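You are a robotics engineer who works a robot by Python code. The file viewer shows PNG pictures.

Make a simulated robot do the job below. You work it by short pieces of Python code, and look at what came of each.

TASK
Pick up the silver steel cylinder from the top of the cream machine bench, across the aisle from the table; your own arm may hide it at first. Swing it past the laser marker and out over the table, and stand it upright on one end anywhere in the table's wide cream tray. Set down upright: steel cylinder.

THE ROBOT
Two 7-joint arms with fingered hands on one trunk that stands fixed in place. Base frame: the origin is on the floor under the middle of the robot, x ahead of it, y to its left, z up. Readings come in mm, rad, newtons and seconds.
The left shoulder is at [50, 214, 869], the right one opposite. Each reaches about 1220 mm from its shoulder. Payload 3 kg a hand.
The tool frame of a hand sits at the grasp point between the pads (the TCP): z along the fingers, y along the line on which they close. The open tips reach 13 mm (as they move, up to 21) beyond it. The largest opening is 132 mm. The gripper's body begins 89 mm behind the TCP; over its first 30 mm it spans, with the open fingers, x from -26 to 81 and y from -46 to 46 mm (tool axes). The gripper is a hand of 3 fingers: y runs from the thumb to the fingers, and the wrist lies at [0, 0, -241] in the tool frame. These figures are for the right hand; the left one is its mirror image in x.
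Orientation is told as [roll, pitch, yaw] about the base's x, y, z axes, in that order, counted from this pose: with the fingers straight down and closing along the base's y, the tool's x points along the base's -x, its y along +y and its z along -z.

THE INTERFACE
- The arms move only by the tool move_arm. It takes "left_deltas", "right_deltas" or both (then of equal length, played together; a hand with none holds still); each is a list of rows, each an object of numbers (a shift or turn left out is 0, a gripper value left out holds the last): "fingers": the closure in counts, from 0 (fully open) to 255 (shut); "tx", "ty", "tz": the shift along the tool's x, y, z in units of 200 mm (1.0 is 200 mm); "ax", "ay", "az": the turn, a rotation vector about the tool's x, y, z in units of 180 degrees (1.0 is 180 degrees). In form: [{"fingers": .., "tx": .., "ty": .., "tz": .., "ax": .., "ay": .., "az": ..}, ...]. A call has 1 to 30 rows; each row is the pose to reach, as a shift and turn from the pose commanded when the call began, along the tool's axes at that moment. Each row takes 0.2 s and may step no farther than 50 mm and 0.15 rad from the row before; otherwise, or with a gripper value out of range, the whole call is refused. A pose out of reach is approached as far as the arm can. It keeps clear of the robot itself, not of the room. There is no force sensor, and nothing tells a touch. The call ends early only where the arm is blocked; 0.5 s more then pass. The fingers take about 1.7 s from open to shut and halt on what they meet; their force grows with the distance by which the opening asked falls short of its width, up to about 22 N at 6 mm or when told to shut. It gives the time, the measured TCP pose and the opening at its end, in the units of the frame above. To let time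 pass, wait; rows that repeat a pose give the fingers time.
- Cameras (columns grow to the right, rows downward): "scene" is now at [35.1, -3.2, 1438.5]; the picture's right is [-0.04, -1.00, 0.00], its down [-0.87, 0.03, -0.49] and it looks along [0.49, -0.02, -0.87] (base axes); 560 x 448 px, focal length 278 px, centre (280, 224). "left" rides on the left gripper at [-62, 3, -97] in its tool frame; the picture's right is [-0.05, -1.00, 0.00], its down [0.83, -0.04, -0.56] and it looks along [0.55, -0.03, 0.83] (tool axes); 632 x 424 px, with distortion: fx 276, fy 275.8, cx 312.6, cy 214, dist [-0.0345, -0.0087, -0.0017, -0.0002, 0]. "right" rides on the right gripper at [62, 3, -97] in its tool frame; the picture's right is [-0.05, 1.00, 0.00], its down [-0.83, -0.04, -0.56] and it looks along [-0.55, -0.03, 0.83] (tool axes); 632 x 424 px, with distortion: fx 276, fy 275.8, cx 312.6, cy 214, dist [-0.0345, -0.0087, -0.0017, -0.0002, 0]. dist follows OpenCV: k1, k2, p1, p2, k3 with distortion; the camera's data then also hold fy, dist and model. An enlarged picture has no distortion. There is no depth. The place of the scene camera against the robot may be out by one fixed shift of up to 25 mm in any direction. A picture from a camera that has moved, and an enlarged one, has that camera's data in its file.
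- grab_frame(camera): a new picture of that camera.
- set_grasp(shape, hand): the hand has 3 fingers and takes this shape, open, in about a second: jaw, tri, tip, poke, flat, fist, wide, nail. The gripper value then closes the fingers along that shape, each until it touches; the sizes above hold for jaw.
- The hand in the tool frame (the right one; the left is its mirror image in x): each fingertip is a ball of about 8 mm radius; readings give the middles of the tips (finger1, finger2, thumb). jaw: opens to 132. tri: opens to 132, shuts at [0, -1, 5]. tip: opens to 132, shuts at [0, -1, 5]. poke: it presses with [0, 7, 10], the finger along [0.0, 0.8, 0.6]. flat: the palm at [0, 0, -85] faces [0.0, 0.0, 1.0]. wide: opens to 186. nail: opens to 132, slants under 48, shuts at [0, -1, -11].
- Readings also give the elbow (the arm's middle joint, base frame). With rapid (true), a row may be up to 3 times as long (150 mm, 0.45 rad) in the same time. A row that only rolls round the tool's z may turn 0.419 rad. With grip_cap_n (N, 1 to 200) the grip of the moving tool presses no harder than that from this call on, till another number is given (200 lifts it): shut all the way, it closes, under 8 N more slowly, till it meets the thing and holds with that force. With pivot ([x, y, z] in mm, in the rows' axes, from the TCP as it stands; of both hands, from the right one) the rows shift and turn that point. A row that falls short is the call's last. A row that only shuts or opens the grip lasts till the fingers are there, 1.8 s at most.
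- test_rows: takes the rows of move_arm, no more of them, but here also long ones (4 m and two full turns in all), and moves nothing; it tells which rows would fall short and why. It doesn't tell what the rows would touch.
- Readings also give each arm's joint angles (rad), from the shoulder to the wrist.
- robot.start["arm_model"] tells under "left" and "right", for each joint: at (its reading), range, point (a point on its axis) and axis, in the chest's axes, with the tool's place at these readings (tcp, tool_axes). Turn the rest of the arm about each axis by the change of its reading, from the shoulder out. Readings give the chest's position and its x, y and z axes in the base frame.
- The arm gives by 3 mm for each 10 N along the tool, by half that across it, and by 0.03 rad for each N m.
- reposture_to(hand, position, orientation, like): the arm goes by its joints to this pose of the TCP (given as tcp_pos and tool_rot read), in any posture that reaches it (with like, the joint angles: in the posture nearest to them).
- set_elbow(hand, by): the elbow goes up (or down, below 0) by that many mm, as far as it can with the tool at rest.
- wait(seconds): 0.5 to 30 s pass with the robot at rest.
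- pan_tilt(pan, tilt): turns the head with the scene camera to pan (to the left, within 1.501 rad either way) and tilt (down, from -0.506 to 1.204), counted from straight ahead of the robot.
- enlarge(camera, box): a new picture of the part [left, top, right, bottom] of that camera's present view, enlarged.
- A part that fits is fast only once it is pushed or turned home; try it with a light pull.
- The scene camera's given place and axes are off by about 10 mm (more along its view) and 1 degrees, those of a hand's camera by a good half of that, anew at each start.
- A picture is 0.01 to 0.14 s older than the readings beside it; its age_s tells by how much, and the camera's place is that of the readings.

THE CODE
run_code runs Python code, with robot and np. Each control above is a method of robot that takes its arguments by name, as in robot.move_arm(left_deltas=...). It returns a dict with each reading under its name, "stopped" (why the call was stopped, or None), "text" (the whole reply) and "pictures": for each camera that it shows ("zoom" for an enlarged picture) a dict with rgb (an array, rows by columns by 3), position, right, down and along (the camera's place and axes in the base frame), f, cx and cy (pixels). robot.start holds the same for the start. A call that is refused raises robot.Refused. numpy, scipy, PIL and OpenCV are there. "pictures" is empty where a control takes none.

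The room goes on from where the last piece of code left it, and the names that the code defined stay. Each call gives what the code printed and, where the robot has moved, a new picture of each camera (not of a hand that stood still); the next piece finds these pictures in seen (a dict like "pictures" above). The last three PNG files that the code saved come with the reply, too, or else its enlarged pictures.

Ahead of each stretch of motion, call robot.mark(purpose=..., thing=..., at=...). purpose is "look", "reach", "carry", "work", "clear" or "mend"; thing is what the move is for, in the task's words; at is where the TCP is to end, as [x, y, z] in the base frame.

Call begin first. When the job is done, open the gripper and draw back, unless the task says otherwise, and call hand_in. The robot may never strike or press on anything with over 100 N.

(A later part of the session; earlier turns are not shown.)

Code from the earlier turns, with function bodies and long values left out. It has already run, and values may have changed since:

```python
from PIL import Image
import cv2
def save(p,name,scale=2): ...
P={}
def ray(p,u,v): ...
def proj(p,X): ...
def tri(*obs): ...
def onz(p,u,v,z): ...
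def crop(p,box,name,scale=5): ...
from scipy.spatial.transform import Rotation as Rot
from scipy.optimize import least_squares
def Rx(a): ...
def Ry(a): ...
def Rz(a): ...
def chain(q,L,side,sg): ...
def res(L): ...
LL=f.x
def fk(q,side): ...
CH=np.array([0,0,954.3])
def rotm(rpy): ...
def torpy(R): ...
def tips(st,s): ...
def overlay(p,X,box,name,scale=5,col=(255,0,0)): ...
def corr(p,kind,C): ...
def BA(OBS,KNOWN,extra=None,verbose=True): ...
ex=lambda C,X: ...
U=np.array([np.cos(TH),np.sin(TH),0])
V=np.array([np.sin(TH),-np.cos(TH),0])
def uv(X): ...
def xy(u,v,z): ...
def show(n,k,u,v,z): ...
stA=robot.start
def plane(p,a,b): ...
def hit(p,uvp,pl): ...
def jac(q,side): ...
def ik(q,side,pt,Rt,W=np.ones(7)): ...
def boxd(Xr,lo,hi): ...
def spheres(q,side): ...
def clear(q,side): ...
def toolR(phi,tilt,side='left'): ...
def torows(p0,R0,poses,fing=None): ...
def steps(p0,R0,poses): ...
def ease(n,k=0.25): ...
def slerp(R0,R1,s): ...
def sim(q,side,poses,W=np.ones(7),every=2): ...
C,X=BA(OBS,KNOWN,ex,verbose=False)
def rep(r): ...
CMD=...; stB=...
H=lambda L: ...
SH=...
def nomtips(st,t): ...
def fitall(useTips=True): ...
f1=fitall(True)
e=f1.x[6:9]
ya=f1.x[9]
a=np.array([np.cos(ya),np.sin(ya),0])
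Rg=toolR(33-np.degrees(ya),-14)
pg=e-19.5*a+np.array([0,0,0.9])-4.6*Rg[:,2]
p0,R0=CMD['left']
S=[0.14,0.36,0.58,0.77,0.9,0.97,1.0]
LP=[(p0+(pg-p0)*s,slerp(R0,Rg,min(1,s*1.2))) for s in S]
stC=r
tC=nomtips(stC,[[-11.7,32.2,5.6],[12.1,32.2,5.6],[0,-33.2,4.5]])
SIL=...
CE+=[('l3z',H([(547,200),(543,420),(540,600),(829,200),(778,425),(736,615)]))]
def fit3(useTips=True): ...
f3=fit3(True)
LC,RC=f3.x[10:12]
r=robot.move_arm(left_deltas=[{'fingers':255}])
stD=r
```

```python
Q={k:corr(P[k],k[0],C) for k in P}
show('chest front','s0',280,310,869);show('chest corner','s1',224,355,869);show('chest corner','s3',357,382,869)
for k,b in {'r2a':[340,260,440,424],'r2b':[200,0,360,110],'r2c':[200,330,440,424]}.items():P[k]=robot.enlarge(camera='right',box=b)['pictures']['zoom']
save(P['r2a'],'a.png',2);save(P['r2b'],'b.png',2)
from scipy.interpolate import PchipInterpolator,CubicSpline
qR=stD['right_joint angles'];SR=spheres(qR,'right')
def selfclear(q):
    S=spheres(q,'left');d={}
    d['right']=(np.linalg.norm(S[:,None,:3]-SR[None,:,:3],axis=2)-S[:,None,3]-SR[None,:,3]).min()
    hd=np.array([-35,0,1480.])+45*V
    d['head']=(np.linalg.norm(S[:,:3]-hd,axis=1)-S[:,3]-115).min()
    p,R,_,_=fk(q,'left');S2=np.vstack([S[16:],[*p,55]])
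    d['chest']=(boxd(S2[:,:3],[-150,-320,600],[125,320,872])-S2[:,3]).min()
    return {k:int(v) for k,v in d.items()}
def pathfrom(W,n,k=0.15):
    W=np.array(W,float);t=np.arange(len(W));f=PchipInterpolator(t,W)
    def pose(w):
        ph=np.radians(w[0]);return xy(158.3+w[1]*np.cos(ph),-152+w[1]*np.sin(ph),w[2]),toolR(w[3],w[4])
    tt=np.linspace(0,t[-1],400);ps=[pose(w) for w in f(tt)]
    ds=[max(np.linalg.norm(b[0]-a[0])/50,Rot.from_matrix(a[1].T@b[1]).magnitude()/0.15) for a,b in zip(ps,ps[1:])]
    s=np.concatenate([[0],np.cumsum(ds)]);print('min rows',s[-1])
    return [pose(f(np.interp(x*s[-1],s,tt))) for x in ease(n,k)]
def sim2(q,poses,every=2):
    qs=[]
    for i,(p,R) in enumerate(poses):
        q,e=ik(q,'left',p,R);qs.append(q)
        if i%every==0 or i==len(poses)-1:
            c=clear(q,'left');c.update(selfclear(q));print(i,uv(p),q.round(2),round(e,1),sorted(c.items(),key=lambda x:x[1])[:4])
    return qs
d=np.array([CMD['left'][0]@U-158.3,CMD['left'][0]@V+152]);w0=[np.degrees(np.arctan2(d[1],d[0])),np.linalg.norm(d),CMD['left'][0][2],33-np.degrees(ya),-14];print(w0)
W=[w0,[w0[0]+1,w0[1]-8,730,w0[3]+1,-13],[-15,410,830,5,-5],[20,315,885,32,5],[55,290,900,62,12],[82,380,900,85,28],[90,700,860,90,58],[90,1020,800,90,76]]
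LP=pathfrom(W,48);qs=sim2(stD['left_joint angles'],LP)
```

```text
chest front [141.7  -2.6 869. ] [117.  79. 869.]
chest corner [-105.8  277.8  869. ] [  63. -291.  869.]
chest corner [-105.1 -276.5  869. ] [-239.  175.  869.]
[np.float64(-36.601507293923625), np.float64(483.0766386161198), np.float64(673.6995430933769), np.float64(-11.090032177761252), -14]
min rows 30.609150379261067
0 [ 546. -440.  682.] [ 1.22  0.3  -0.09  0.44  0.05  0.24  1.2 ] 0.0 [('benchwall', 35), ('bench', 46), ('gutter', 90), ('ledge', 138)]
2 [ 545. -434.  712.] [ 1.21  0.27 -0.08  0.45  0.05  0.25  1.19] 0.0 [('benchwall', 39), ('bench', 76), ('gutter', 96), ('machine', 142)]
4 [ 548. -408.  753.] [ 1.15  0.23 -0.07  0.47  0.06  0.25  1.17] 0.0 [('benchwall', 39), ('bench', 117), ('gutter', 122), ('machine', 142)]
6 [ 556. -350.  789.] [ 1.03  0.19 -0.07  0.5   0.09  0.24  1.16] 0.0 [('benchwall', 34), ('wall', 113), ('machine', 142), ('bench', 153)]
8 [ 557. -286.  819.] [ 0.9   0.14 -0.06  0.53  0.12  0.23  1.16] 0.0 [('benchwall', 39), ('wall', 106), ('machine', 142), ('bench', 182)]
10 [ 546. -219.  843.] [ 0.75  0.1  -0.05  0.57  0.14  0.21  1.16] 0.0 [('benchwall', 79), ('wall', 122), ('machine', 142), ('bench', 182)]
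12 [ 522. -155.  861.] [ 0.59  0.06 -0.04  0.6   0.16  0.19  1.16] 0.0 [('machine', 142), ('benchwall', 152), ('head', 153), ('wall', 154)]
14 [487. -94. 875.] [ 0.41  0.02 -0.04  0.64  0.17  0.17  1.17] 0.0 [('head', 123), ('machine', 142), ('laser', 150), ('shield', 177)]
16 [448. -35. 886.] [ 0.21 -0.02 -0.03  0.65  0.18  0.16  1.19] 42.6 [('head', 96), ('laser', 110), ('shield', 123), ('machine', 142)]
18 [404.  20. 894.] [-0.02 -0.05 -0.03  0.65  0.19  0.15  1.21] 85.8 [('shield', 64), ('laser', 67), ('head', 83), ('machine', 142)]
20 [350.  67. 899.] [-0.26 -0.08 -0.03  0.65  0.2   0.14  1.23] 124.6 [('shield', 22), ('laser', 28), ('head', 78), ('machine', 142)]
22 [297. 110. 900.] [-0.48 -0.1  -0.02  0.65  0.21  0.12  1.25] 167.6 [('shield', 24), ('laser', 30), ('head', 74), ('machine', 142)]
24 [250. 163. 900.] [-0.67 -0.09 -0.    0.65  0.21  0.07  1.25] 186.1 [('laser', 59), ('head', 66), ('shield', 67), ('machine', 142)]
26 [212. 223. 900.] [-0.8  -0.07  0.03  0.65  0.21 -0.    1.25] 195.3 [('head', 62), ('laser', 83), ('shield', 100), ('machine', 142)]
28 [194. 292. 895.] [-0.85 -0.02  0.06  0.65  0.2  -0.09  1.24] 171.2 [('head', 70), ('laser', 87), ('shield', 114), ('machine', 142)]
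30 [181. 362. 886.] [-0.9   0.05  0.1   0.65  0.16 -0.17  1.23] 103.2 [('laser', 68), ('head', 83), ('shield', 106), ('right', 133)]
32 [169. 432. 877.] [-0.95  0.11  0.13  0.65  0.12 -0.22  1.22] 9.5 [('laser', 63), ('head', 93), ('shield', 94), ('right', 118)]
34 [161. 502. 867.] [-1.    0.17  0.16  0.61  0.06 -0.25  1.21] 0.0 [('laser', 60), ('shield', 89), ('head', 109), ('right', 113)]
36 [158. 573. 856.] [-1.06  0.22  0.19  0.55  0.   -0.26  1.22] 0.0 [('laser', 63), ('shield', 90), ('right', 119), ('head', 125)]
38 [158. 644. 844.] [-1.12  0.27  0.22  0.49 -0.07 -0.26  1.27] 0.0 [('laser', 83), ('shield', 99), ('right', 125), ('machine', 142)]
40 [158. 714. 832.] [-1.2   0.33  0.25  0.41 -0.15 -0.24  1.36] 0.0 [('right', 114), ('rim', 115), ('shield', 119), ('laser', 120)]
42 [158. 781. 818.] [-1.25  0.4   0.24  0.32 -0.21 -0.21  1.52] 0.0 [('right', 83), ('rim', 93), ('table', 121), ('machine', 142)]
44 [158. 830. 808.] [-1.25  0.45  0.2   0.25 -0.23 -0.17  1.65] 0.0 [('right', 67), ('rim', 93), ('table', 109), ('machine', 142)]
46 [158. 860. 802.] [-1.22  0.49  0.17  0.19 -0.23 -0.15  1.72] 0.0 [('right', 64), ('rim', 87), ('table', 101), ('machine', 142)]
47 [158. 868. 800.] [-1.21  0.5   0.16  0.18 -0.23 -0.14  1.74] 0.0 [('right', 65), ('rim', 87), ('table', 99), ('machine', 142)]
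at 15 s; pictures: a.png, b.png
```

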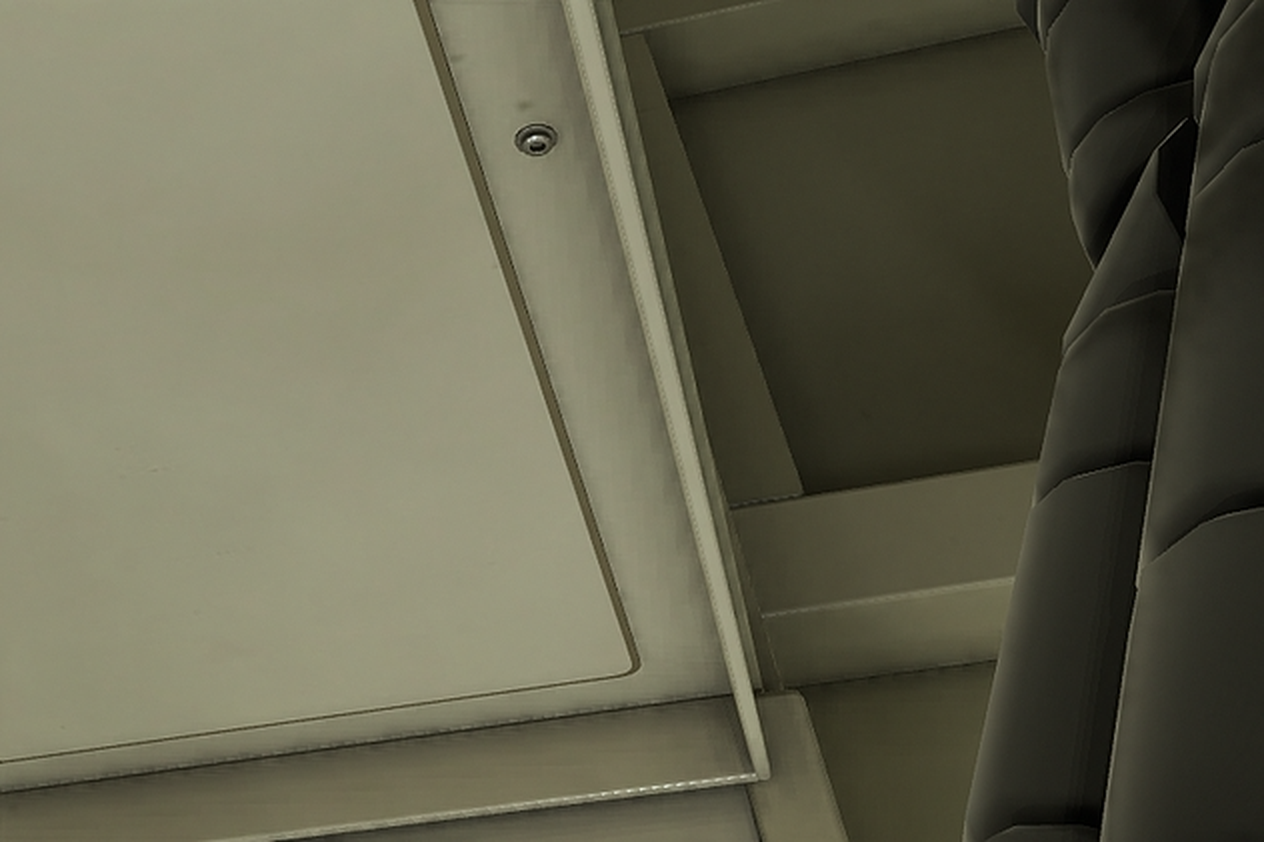

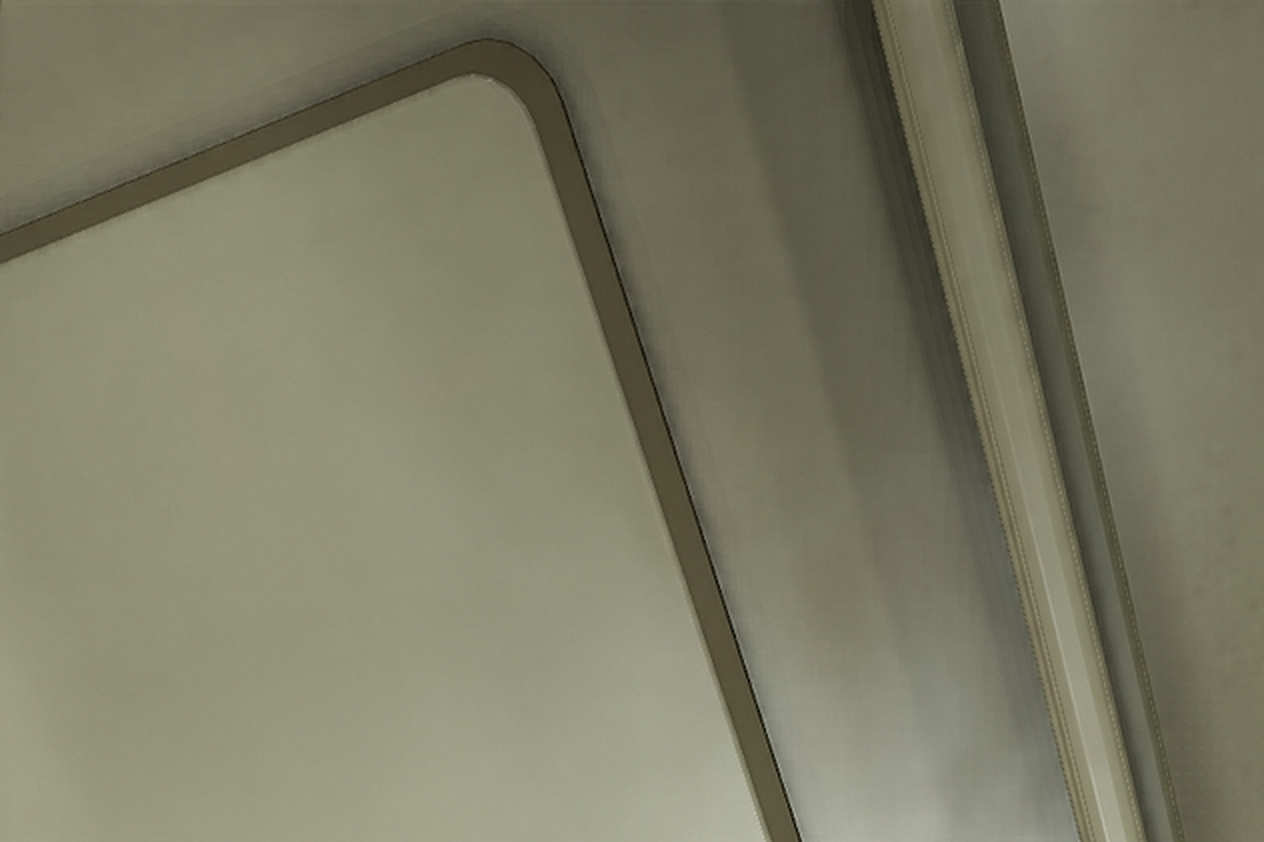

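```python
for q2,q4 in [(-0.05,0.6),(-0.1,0.6),(-0.15,0.6),(-0.2,0.6),(-0.2,0.57),(-0.25,0.6)]:
    q6=(np.radians(175)-3*q2-4*q4)/3;best={}
    for q1 in np.arange(0.5,-1.05,-0.05):
        q=[q1,q2,0,q4,0,q6,1.57];c=clear(q,'left');c.update(selfclear(q))
        for k in c:best[k]=min(best.get(k,999),c[k])
    p=fk(q,'left')[0];print(q2,q4,round(q6,2),round(np.hypot(p[0]-50,p[1]-214)),round(p[2]),sorted(best.items(),key=lambda x:x[1])[:5])
def jpath(Wq,n,k=0.15):
    Wq=np.array(Wq,float);t=np.arange(len(Wq));f=PchipInterpolator(t,Wq)
    tt=np.linspace(0,t[-1],400);ps=[fk(w,'left')[:2] for w in f(tt)]
    ds=[max(np.linalg.norm(b[0]-a[0])/50,Rot.from_matrix(a[1].T@b[1]).magnitude()/0.15) for a,b in zip(ps,ps[1:])]
    s=np.concatenate([[0],np.cumsum(ds)]);print('min rows',s[-1])
    return [fk(f(np.interp(x*s[-1],s,tt)),'left')[:2] for x in ease(n,k)]
q0=ik(stD['left_joint angles'],'left',*CMD['left'])[0];print(q0.round(3))
q1=ik(q0,'left',CMD['left'][0]+xy(-8,3,55),CMD['left'][1])[0];print(q1.round(3))
qe=ik([-1.0,0.45,0,0.25,0,-0.15,1.57],'left',xy(170,870,790),toolR(90,76),np.array([1,1,1e-3,1,1,1,1]))[0];print(qe.round(3))
Wq=[q0,q1,[0.95,0.08,-0.06,0.54,0.05,0.31,1.25],[0.35,-0.1,-0.03,0.59,0.03,0.35,1.4],[-0.3,-0.16,0,0.6,0,0.36,1.5],[-0.85,-0.12,0,0.59,0,0.28,1.55],[-1.0,0.12,0,0.48,0,0.02,1.57],qe]
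LP=jpath(Wq,50);qs=sim2(q0,LP)
```

```text
-0.05 0.6 0.27 331 968 [('laser', -16), ('shield', -7), ('head', 24), ('chest', 86), ('right', 104)]
-0.1 0.6 0.32 291 1008 [('laser', 11), ('shield', 31), ('head', 34), ('chest', 103), ('right', 117)]
-0.15 0.6 0.37 246 1041 [('shield', 34), ('head', 38), ('laser', 41), ('chest', 123), ('machine', 142)]
-0.2 0.6 0.42 196 1067 [('head', 29), ('shield', 78), ('laser', 89), ('machine', 142), ('chest', 142)]
-0.2 0.57 0.46 197 1099 [('head', 27), ('shield', 78), ('laser', 85), ('machine', 142), ('chest', 174)]
-0.25 0.6 0.47 144 1086 [('head', 25), ('laser', 130), ('shield', 130), ('machine', 142), ('chest', 159)]
[ 1.222  0.302 -0.09   0.438  0.052  0.236  1.204]
[ 1.216  0.26  -0.082  0.449  0.049  0.263  1.188]
[-0.978  0.507 -0.     0.181 -0.038 -0.143  1.602]
min rows 33.775967601458355
0 [ 543. -439.  680.] [ 1.22  0.3  -0.09  0.44  0.05  0.24  1.19] 0.0 [('benchwall', 35), ('bench', 44), ('gutter', 90), ('ledge', 140)]
2 [ 540. -438.  712.] [ 1.22  0.27 -0.08  0.45  0.05  0.26  1.19] 0.0 [('benchwall', 40), ('bench', 76), ('gutter', 91), ('machine', 142)]
4 [ 532. -423.  760.] [ 1.19  0.23 -0.08  0.46  0.06  0.27  1.19] 0.0 [('benchwall', 51), ('gutter', 106), ('bench', 124), ('machine', 142)]
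6 [ 517. -380.  814.] [ 1.12  0.17 -0.08  0.49  0.08  0.29  1.19] 0.0 [('benchwall', 67), ('machine', 142), ('wall', 150), ('gutter', 150)]
8 [ 498. -328.  866.] [ 1.02  0.11 -0.09  0.53  0.1   0.3   1.2 ] 0.0 [('benchwall', 87), ('machine', 142), ('wall', 158), ('bench', 182)]
10 [ 486. -272.  915.] [ 0.9   0.05 -0.09  0.55  0.13  0.32  1.21] 0.0 [('benchwall', 103), ('machine', 142), ('head', 152), ('chest', 168)]
12 [ 473. -211.  959.] [ 0.73 -0.01 -0.1   0.57  0.16  0.33  1.22] 0.0 [('head', 101), ('benchwall', 140), ('machine', 142), ('chest', 158)]
14 [ 452. -148.  995.] [ 0.54 -0.07 -0.11  0.58  0.19  0.35  1.24] 0.0 [('head', 50), ('machine', 142), ('chest', 163), ('laser', 164)]
16 [ 423.  -83. 1020.] [ 0.31 -0.11 -0.12  0.59  0.22  0.36  1.25] 0.0 [('head', 33), ('laser', 133), ('machine', 142), ('shield', 159)]
18 [ 386.  -23. 1038.] [ 0.07 -0.14 -0.12  0.6   0.25  0.36  1.25] 0.0 [('head', 29), ('laser', 88), ('shield', 99), ('machine', 142)]
20 [ 340.   25. 1049.] [-0.18 -0.16 -0.13  0.6   0.27  0.37  1.26] 0.0 [('head', 38), ('shield', 46), ('laser', 56), ('machine', 142)]
22 [ 293.   69. 1051.] [-0.42 -0.16 -0.13  0.6   0.29  0.37  1.27] 0.0 [('shield', 35), ('head', 38), ('laser', 44), ('machine', 142)]
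24 [ 247.  125. 1051.] [-0.66 -0.14 -0.14  0.6   0.32  0.34  1.27] 0.0 [('head', 34), ('laser', 63), ('shield', 83), ('machine', 142)]
26 [ 206.  188. 1052.] [-0.82 -0.12 -0.13  0.59  0.35  0.29  1.28] 0.0 [('head', 21), ('laser', 94), ('shield', 115), ('machine', 142)]
28 [ 191.  262. 1052.] [-0.88 -0.08 -0.11  0.57  0.36  0.23  1.28] 0.0 [('head', 5), ('laser', 108), ('right', 124), ('shield', 129)]
30 [ 180.  337. 1050.] [-0.91 -0.03 -0.09  0.55  0.37  0.17  1.27] 0.0 [('head', -3), ('right', 112), ('laser', 118), ('shield', 140)]
32 [ 169.  412. 1043.] [-0.94  0.01 -0.07  0.53  0.38  0.12  1.26] 0.0 [('head', 1), ('right', 112), ('laser', 125), ('machine', 142)]
34 [ 159.  485. 1029.] [-0.97  0.07 -0.05  0.51  0.37  0.07  1.25] 0.0 [('head', 11), ('right', 105), ('laser', 131), ('machine', 142)]
36 [ 155.  556. 1004.] [-0.99  0.12 -0.02  0.48  0.36  0.02  1.23] 0.0 [('head', 38), ('right', 102), ('laser', 127), ('machine', 142)]
38 [154. 626. 974.] [-1.02  0.19  0.02  0.44  0.34 -0.02  1.2 ] 0.0 [('head', 68), ('right', 103), ('laser', 117), ('machine', 142)]
40 [155. 695. 943.] [-1.09  0.25  0.1   0.39  0.27 -0.05  1.16] 0.0 [('right', 107), ('laser', 108), ('head', 112), ('shield', 136)]
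42 [156. 762. 907.] [-1.3   0.32  0.28  0.32  0.01 -0.07  1.21] 0.0 [('right', 102), ('laser', 123), ('shield', 134), ('machine', 142)]
44 [160. 818. 864.] [-1.3   0.4   0.25  0.25 -0.34 -0.09  1.67] 0.0 [('right', 72), ('machine', 142), ('rim', 149), ('shield', 159)]
46 [164. 852. 825.] [-1.25  0.46  0.2   0.21 -0.34 -0.12  1.78] 0.0 [('right', 66), ('rim', 115), ('table', 127), ('machine', 142)]
48 [169. 867. 797.] [-1.23  0.51  0.18  0.17 -0.32 -0.13  1.82] 0.0 [('right', 65), ('rim', 86), ('table', 97), ('machine', 142)]
49 [170. 870. 790.] [-1.23  0.52  0.18  0.16 -0.31 -0.13  1.83] 0.0 [('right', 64), ('rim', 77), ('table', 89), ('machine', 142)]
at 15 s; pictures: none, as the robot has not moved
```

```python
def drums(q,side):
    pts,jp,ax,R,Rs=chain(q,LL,side,1);pts=pts+CH;D=[]
    for i in [1,2,3,4,5,6,7,8,9,11,12,13]:
        Rr=Rs[i];a=Rr[:,0] if i in (4,5) else Rr[:,1];D.append((i,pts[i],a))
    return D
def drawdr(p,q,side,wr,name):
    im=np.array(Image.fromarray(p['rgb'].astype(np.uint8)).resize((1120,896),Image.BICUBIC))
    for i,c,a in drums(q,side):
        w,rr=wr(i);b=np.cross(a,[0.3,0.2,1]);b/=np.linalg.norm(b);b2=np.cross(a,b)
        s=np.sign((p['position']-c)@a);t=np.linspace(0,2*np.pi,40)[:,None]
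        Xc=c+s*w*a+rr*(np.cos(t)*b+np.sin(t)*b2)
        if ((Xc-p['position'])@p['along']).min()>30:
            cv2.polylines(im,[(2*proj(p,Xc)).astype(np.int32)],True,(255,0,0),1);cv2.circle(im,tuple(int(v) for v in 2*proj(p,c+s*w*a)[0]),3,(255,255,0),-1)
    Image.fromarray(im).save(name)
wr=lambda i:(55,42) if i<6 else ((48,42) if i<10 else (40,38))
drawdr(Q['s4'],stA['left_joint angles'],'left',wr,'a.png');drawdr(Q['s2'],stA['right_joint angles'],'right',wr,'b.png');drawdr(Q['s0'],stA['right_joint angles'],'right',wr,'c.png')
```

```text
at 15 s; pictures: a.png, b.png, c.png
```

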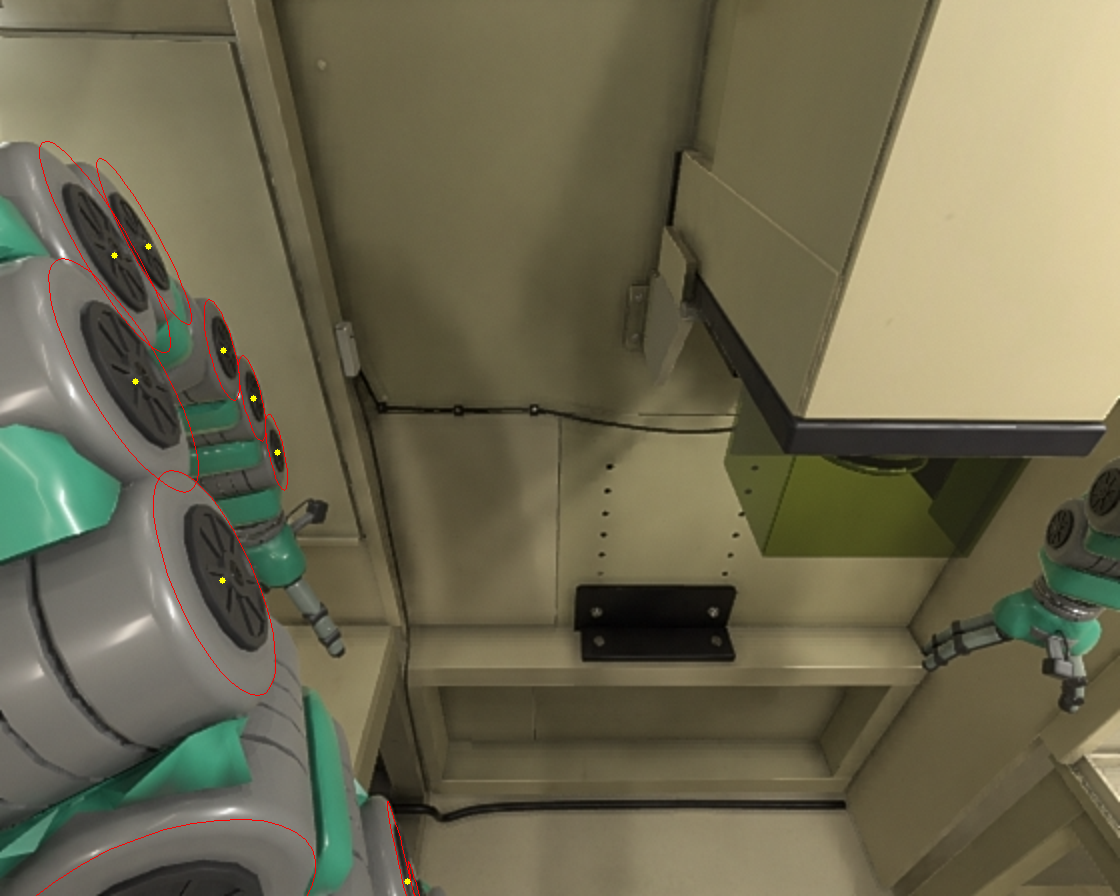

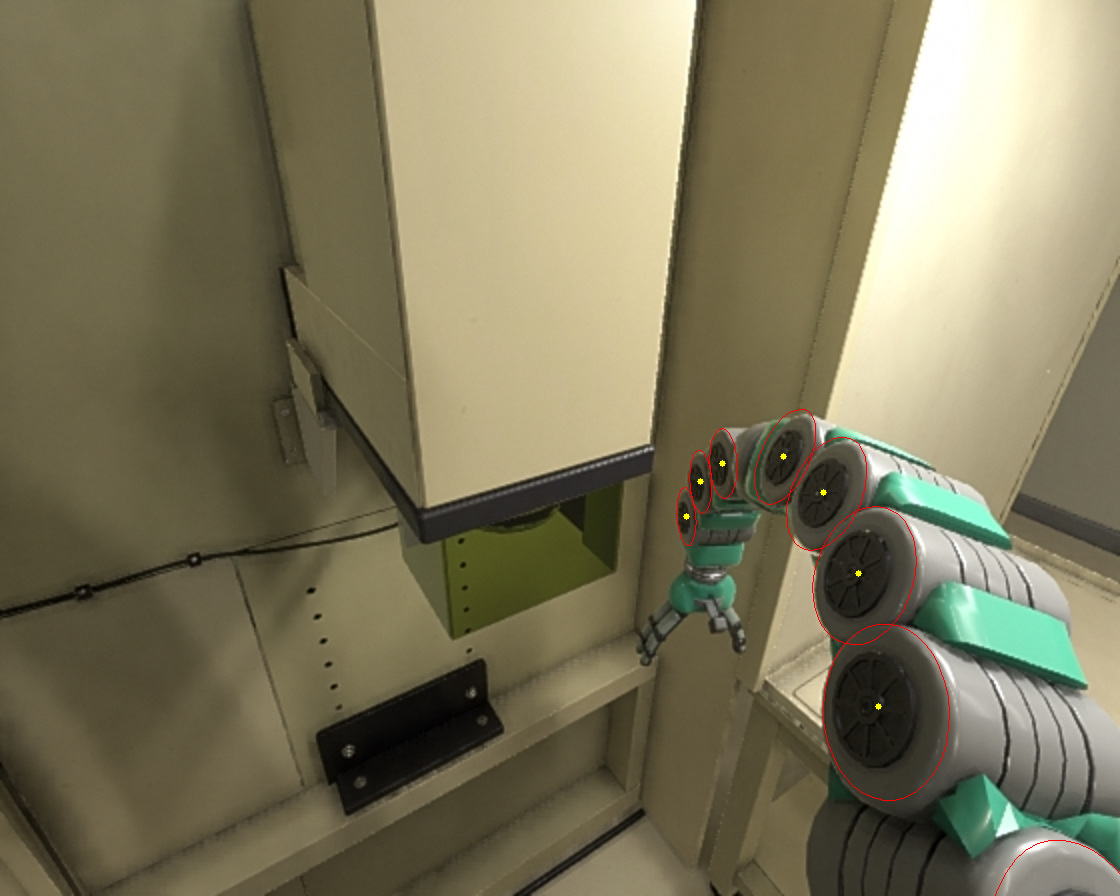

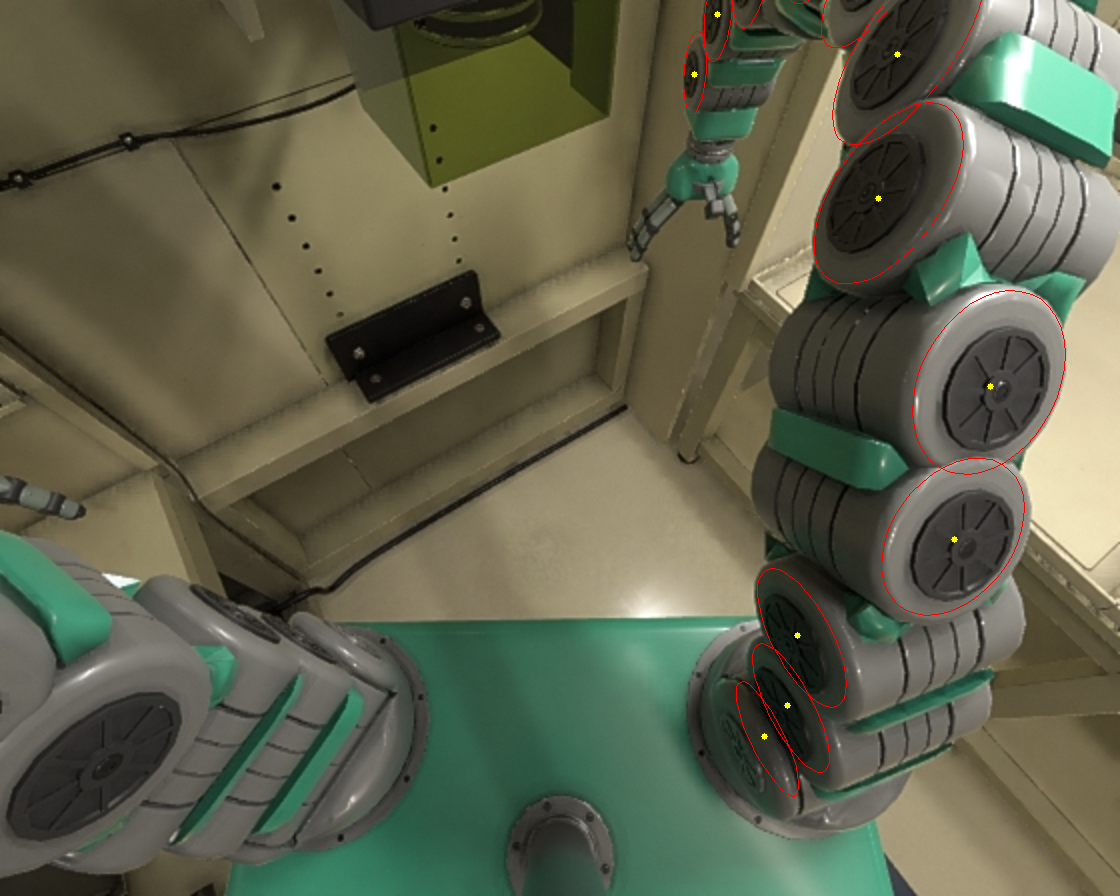

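```python
def selfclear(q):
    S=spheres(q,'left');d={}
    d['right']=(np.linalg.norm(S[:,None,:3]-SR[None,:,:3],axis=2)-S[:,None,3]-SR[None,:,3]).min()
    hd=np.array([-50,0,1525.])+30*V
    d['head']=(np.linalg.norm(S[:,:3]-hd,axis=1)-S[:,3]-125).min()
    d['mast']=(np.hypot(S[:,0]+50,S[:,1])-S[:,3]-35).min()
    p,R,_,_=fk(q,'left');S2=np.vstack([S[16:],[*p,55]])
    d['chest']=(boxd(S2[:,:3],[-110,-285,600],[145,285,872])-S2[:,3]).min()
    return {k:int(v) for k,v in d.items()}
qe=ik([-1.0,0.45,0,0.25,0,-0.15,1.57],'left',xy(205,865,785),toolR(87,76),np.array([1,1,1e-3,1,1,1,1]))[0];print(qe.round(3))
Wq=[q0,q1,[0.95,0.08,-0.06,0.54,0.05,0.31,1.25],[0.35,-0.11,-0.03,0.59,0.03,0.36,1.35],[-0.33,-0.2,0,0.6,0,0.41,1.5],[-0.78,-0.12,0,0.595,0,0.28,1.55],[-0.9,0.12,0,0.49,0,0.02,1.57],qe]
LP=jpath(Wq,46,0.12);qs=sim2(q0,LP)
Q['r2a']=corr(P['r2a'],'r',C);Q['r2b']=corr(P['r2b'],'r',C)
print('mat corner',tri((Q['r2a'],318,335),(Q['r1a'],229.5,247)),'rim corner',tri((Q['r2a'],381,388),(Q['r1a'],296,285)))
print('mat corner 2',tri((Q['r2b'],255,22),(Q['s3a'],394.5,297)))
```

```text
[-0.952  0.505  0.     0.188  0.021 -0.151  1.554]
min rows 33.537315478340716
0 [ 543. -439.  682.] [ 1.22  0.3  -0.09  0.44  0.05  0.24  1.19] 0.0 [('benchwall', 35), ('bench', 46), ('gutter', 90), ('mast', 125)]
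2 [ 539. -438.  722.] [ 1.22  0.27 -0.08  0.45  0.05  0.26  1.19] 0.0 [('benchwall', 42), ('bench', 87), ('gutter', 92), ('mast', 125)]
4 [ 526. -406.  782.] [ 1.17  0.21 -0.08  0.48  0.07  0.28  1.19] 0.0 [('benchwall', 57), ('gutter', 123), ('mast', 125), ('machine', 142)]
6 [ 507. -354.  840.] [ 1.07  0.14 -0.09  0.51  0.09  0.29  1.2 ] 0.0 [('benchwall', 77), ('mast', 125), ('machine', 142), ('wall', 152)]
8 [ 490. -298.  893.] [ 0.96  0.08 -0.09  0.54  0.12  0.31  1.2 ] 0.0 [('benchwall', 97), ('mast', 125), ('machine', 142), ('wall', 164)]
10 [ 479. -236.  943.] [ 0.8   0.01 -0.09  0.56  0.14  0.33  1.21] 0.0 [('benchwall', 122), ('mast', 125), ('head', 132), ('machine', 142)]
12 [ 459. -172.  985.] [ 0.62 -0.05 -0.1   0.58  0.16  0.34  1.21] 0.0 [('head', 71), ('mast', 90), ('machine', 142), ('chest', 159)]
14 [ 426. -108. 1019.] [ 0.39 -0.1  -0.1   0.59  0.19  0.36  1.21] 0.0 [('head', 38), ('mast', 60), ('machine', 142), ('laser', 150)]
16 [ 378.  -50. 1046.] [ 0.14 -0.15 -0.12  0.59  0.22  0.39  1.22] 0.0 [('head', 20), ('mast', 59), ('laser', 109), ('shield', 124)]
18 [ 316.  -10. 1065.] [-0.14 -0.19 -0.13  0.6   0.25  0.41  1.24] 0.0 [('head', 27), ('mast', 78), ('shield', 79), ('laser', 88)]
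20 [ 270.   28. 1068.] [-0.41 -0.2  -0.15  0.6   0.28  0.41  1.26] 0.0 [('head', 38), ('shield', 71), ('laser', 83), ('mast', 91)]
22 [ 246.  101. 1059.] [-0.63 -0.16 -0.14  0.6   0.32  0.36  1.27] 0.0 [('head', 35), ('laser', 70), ('shield', 86), ('mast', 91)]
24 [ 229.  177. 1043.] [-0.76 -0.12 -0.13  0.59  0.35  0.29  1.27] 0.0 [('head', 22), ('laser', 77), ('mast', 83), ('shield', 96)]
26 [ 227.  256. 1034.] [-0.8  -0.07 -0.11  0.58  0.37  0.22  1.27] 0.0 [('head', 18), ('mast', 83), ('laser', 84), ('shield', 101)]
28 [ 227.  336. 1029.] [-0.82 -0.02 -0.09  0.56  0.38  0.16  1.27] 0.0 [('head', 25), ('laser', 86), ('mast', 87), ('shield', 105)]
30 [ 227.  415. 1020.] [-0.84  0.03 -0.06  0.54  0.38  0.1   1.26] 0.0 [('head', 35), ('laser', 87), ('mast', 97), ('shield', 107)]
32 [ 225.  493. 1002.] [-0.87  0.09 -0.04  0.51  0.38  0.05  1.24] 0.0 [('head', 62), ('laser', 91), ('mast', 106), ('shield', 112)]
34 [222. 566. 971.] [-0.91  0.15 -0.    0.47  0.36  0.    1.22] 0.0 [('laser', 91), ('head', 92), ('mast', 111), ('shield', 116)]
36 [218. 640. 941.] [-0.96  0.21  0.05  0.43  0.32 -0.04  1.18] 0.0 [('laser', 82), ('mast', 105), ('shield', 110), ('head', 135)]
38 [214. 713. 909.] [-1.08  0.28  0.15  0.37  0.21 -0.07  1.15] 0.0 [('laser', 83), ('mast', 89), ('shield', 103), ('right', 139)]
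40 [210. 783. 871.] [-1.31  0.36  0.32  0.28 -0.22 -0.08  1.44] 0.0 [('mast', 55), ('right', 104), ('shield', 122), ('laser', 136)]
42 [207. 836. 826.] [-1.24  0.45  0.23  0.22 -0.3  -0.12  1.71] 0.0 [('mast', 63), ('right', 80), ('rim', 118), ('table', 130)]
44 [205. 861. 794.] [-1.23  0.5   0.2   0.18 -0.28 -0.13  1.77] 0.0 [('mast', 65), ('right', 72), ('rim', 81), ('table', 94)]
45 [205. 865. 785.] [-1.23  0.52  0.2   0.16 -0.27 -0.14  1.78] 0.0 [('mast', 65), ('rim', 71), ('right', 71), ('table', 84)]
mat corner (array([ 755.1, -415.5,  683.2]), [2.2, 2.2]) rim corner (array([ 765.4, -365.4,  709.1]), [3.2, 3.2])
mat corner 2 (array([ 231.7, -749.9,  684.2]), [0.3, 0.3])
at 15 s; pictures: none, as the robot has not moved
```

```python
robot.mark(purpose="look",thing="wide cream tray",at=CMD['left'][0].tolist())
r=robot.pan_tilt(pan=-1.0,tilt=0.45)
qa=ik(q1,'left',xy(522,-398,800),toolR(-8,-14))[0]
LP=jpath([q0,q1,qa],7,0.35);sim2(q0,LP,3)
rows=torows(*CMD['left'],LP);print(steps(*CMD['left'],LP))
robot.mark(purpose="carry",thing="steel cylinder",at=LP[-1][0].tolist())
r=robot.move_arm(left_deltas=rows);CMD['left']=LP[-1];rep(r);stE=r
P['l5z']=robot.enlarge(camera='left',box=[190,120,450,300])['pictures']['zoom'];save(P['l5z'],'a.png',2)
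```

```text
min rows 2.7910628872603636
0 [ 546. -441.  683.] [ 1.22  0.3  -0.09  0.44  0.05  0.24  1.2 ] 0.0 [('benchwall', 35), ('bench', 47), ('gutter', 89), ('mast', 125)]
3 [ 534. -429.  754.] [ 1.2   0.24 -0.08  0.46  0.05  0.27  1.18] 0.0 [('benchwall', 49), ('gutter', 101), ('bench', 118), ('mast', 125)]
6 [ 522. -398.  800.] [ 1.15  0.19 -0.08  0.48  0.06  0.29  1.16] 0.0 [('benchwall', 61), ('mast', 125), ('gutter', 131), ('machine', 142)]
(np.float64(26.668273489879674), 0.018816412346223707)
stopped None
left [220.6, 615.9, 800.4] [ 520. -396.  800.] [0.003, 0.247, 0.72] q [1.15, 0.192, -0.08, 0.482, 0.063, 0.288, 1.166] w 0.0 [[-11.7, 2.1, 4.6], [12.2, 0.8, 4.0], [0.3, -1.7, 2.2]]
   err [-0.4 -2.2  0.4] [0.    0.004 0.004] [('benchwall', 62), ('gutter', 133), ('machine', 142)]
right [299.8, -699.1, 834.1] [-129.  750.  834.] [-0.001, 0.002, 0.313] q [0.656, 0.155, 0.511, 0.393, -1.023, 0.368, -2.539] w 131.8 [[12.3, 73.6, 5.5], [-12.8, 74.4, 4.2], [-0.4, -74.7, 4.1]]
   err [ 2.5  1.  -0.3] [-0.002  0.002 -0.001] [('rim', 140), ('table', 168), ('laser', 345)]
at 19 s; pictures: scene, left, a.png
```

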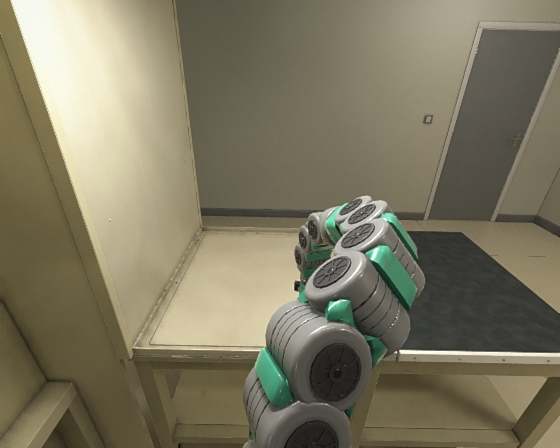

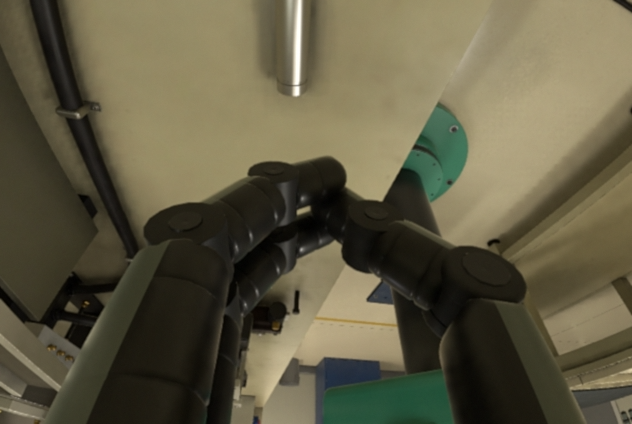

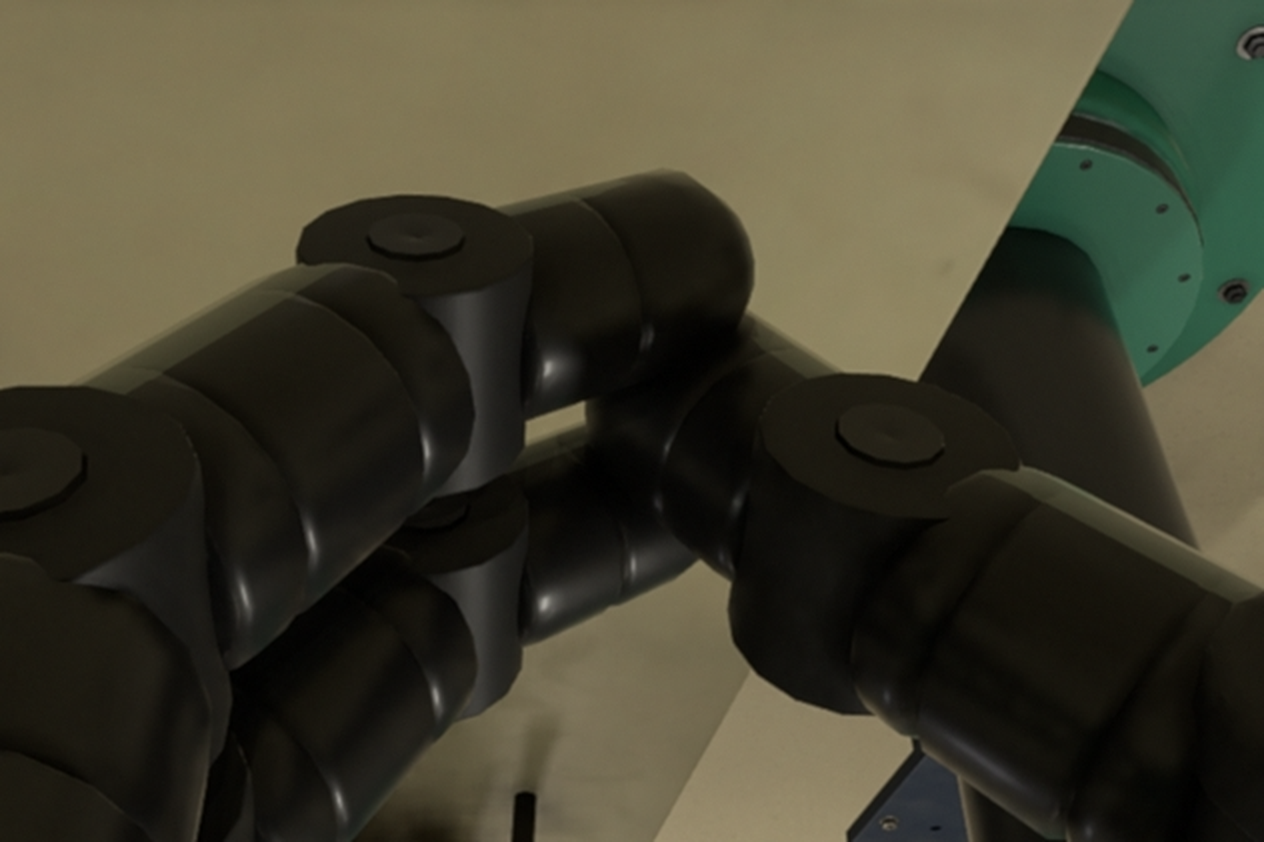

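```python
P['l5']=robot.grab_frame(camera='left')['pictures']['left']
P['l5c']=robot.enlarge(camera='left',box=[215,0,375,110])['pictures']['zoom']
def cylpts(e,a,L=LC,r=RC,n=24):
    b=np.cross(a,[0.01,0.02,1.0]) if abs(a[2])<0.9 else np.cross(a,[1.,0,0]);b/=np.linalg.norm(b);b2=np.cross(a,b);t=np.linspace(0,2*np.pi,n,endpoint=False)[:,None]
    ring=r*(np.cos(t)*b+np.sin(t)*b2);return np.vstack([e-1*a+ring,e-(L-1)*a+ring,e[None]])
e=f3.x[6:9];ya=f3.x[9];a=np.array([np.cos(ya),np.sin(ya),0])
overlay(corr(P['l5c'],'l',C),cylpts(e,a),(0,0,632,421),'a.png',2)
overlay(corr(P['l4z'],'l',C),np.vstack([cylpts(e,a),tips(stD,'left')]),(0,0,632,421),'b.png',2)
print(P['l5c']['rgb'].shape)
```

```text
(421, 632, 3)
at 19 s; pictures: a.png, b.png
```

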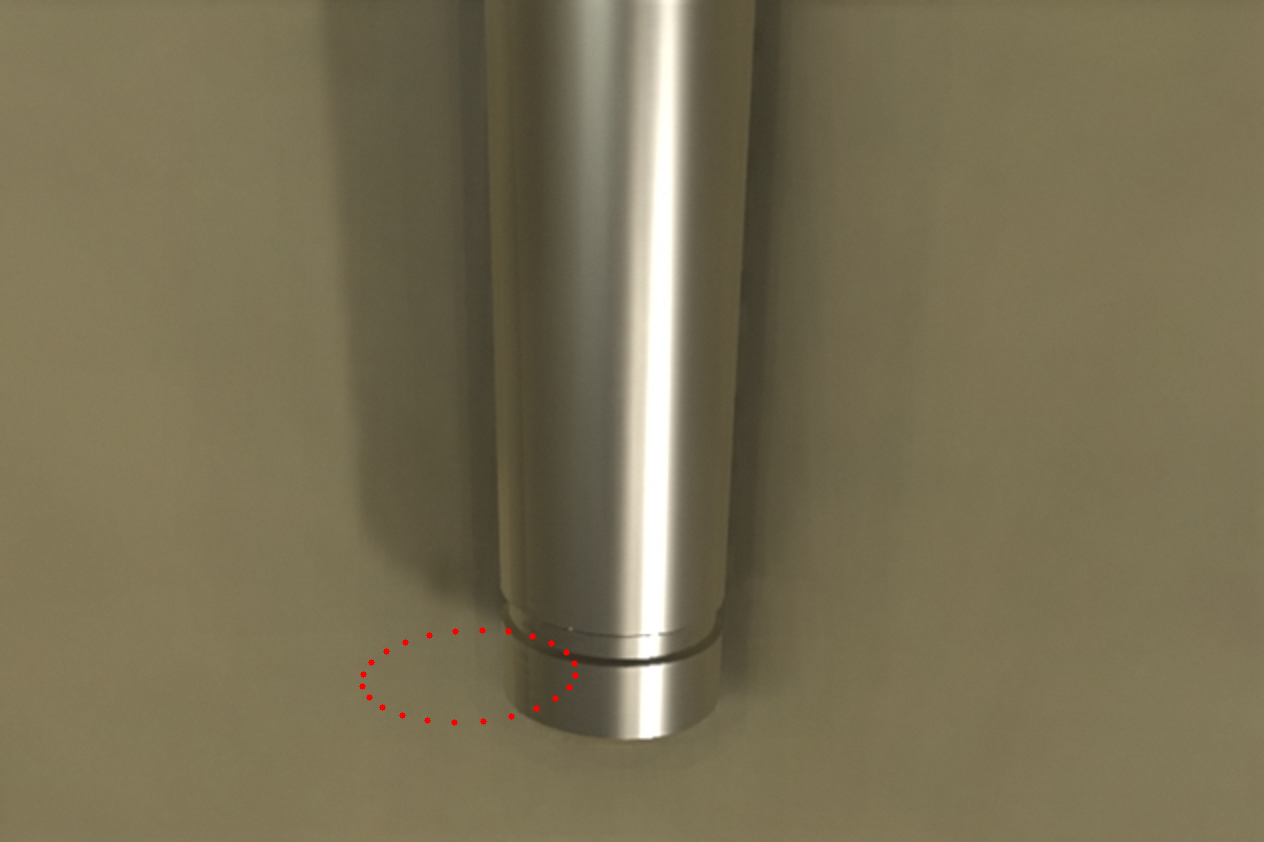

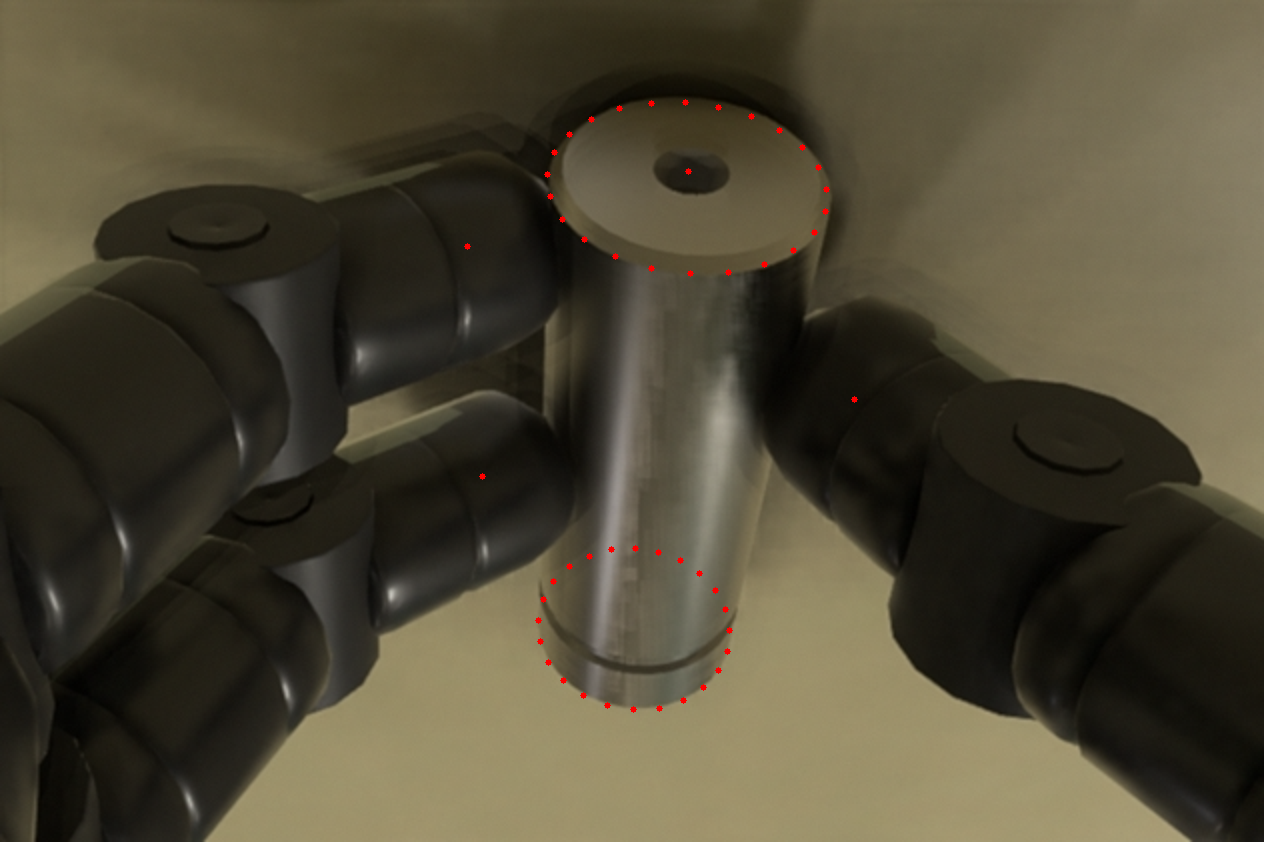

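```python
q5=corr(P['l5c'],'l',C);E5=H([(485,0),(493,300),(501,590),(506,690),(756,0),(741,300),(726,590),(720,690)])
def res(x,free):
    e=np.array([x[0],x[1],x[3] if free else f3.x[8]]);a=np.array([np.cos(x[2]),np.sin(x[2]),0]);r=[]
    for u,v in E5:
        o,d=ray(q5,u,v);n=np.cross(d,a);r.append(abs((e-o)@n)/np.linalg.norm(n)-RC)
    o,d=ray(q5,625/2,741/2);r.append((o+d*(e[2]+RC-o[2])/d[2]-e)@a+LC-1)
    return r+[1e-4*(x[3]-668)]
for free in [True,False]:
    g=least_squares(res,[243,668,0.75,668],args=(free,));print(g.x.round(3),g.fun.round(2))
e2=np.array([g.x[0],g.x[1],f3.x[8]]);ya2=g.x[2];a2=np.array([np.cos(ya2),np.sin(ya2),0])
Rg=Rot.from_rotvec(a2*0).as_matrix()@toolR(33-np.degrees(ya2),-10)
for sg in [1,-1]:
    Rt=Rot.from_rotvec(a2*sg*np.radians(3)).as_matrix()@Rg
    print(sg,(np.array([[-12,17,5.3],[12,17,5.3],[0,-17.5,4]])@Rt.T)[:,2].round(1))
```

```text
[245.515 665.503   0.699 671.231] [-0.    0.05  0.08 -0.13  0.01  0.04  0.02 -0.07 -0.    0.  ]
[244.323 664.76    0.699 668.   ] [0.16 0.21 0.24 0.03 0.16 0.19 0.18 0.09 0.   0.  ]
1 [-6.4 -2.2 -4.8]
-1 [-8.2 -4.  -3. ]
at 19 s; pictures: none, as the robot has not moved
```

```python
Rg=Rot.from_rotvec(a2*np.radians(3)).as_matrix()@toolR(33-np.degrees(ya2),-10)
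pg=e2-19*a2-4.6*Rg[:,2];pg[2]=670.0;print(pg)
p0,R0=CMD['left']
Sx=[0.12,0.36,0.62,0.83,0.95,1,1,1,1,1];Sz=[0.05,0.16,0.31,0.48,0.64,0.78,0.88,0.945,0.98,1]
LP=[(p0+(pg-p0)*np.array([sx,sx,sz]),slerp(R0,Rg,sx)) for sx,sz in zip(Sx,Sz)]
sim2(stE['left_joint angles'],LP,3)
F=[235,210,188,176,176,176,176,176,176,176]
robot.mark(purpose="mend",thing="steel cylinder",at=pg.tolist())
r=robot.move_arm(left_deltas=torows(p0,R0,LP,F));CMD['left']=LP[-1];rep(r);stF=r
P['l6z']=robot.enlarge(camera='left',box=[190,120,450,300])['pictures']['zoom']
overlay(corr(P['l6z'],'l',C),np.vstack([cylpts(e2,a2),tips(stF,'left')]),(0,0,632,421),'a.png',2)
print(tips(stF,'left'))
```

```text
[230.5412431  652.86769362 670.        ]
0 [ 525. -401.  793.] [ 1.15  0.2  -0.08  0.48  0.06  0.28  1.16] 0.0 [('benchwall', 59), ('mast', 125), ('gutter', 129), ('machine', 142)]
3 [ 544. -418.  738.] [ 1.16  0.24 -0.09  0.48  0.06  0.22  1.18] 0.0 [('benchwall', 44), ('bench', 104), ('gutter', 114), ('mast', 125)]
6 [ 549. -422.  686.] [ 1.17  0.27 -0.1   0.48  0.07  0.18  1.19] 0.0 [('benchwall', 40), ('bench', 53), ('gutter', 110), ('mast', 125)]
9 [ 549. -422.  670.] [ 1.17  0.29 -0.11  0.48  0.07  0.17  1.19] 0.0 [('bench', 37), ('benchwall', 40), ('gutter', 110), ('ledge', 125)]
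stopped None
left [230.4, 653.0, 670.8] [ 549. -422.  671.] [0.05, 0.179, 0.71] q [1.171, 0.284, -0.106, 0.476, 0.075, 0.176, 1.189] w 40.9 [[-11.6, 28.0, 5.1], [12.8, 28.5, 5.7], [0.4, -29.2, 3.8]]
   err [-0.1  0.1  0.8] [-0.005  0.002  0.002] [('bench', 39), ('benchwall', 40), ('gutter', 110)]
right [299.8, -699.1, 834.1] [-129.  750.  834.] [-0.001, 0.002, 0.313] q [0.656, 0.155, 0.511, 0.393, -1.023, 0.368, -2.539] w 131.8 [[12.3, 73.6, 5.5], [-12.8, 74.4, 4.2], [-0.4, -74.7, 4.1]]
   err [ 2.5  1.  -0.3] [-0.002  0.002 -0.001] [('rim', 140), ('table', 168), ('laser', 345)]
[[220.16295348 681.41262081 665.09948621]
 [201.53198199 666.09680109 668.87871467]
 [248.27796658 630.16113516 665.70053299]]
at 21 s; pictures: scene, left, a.png
```

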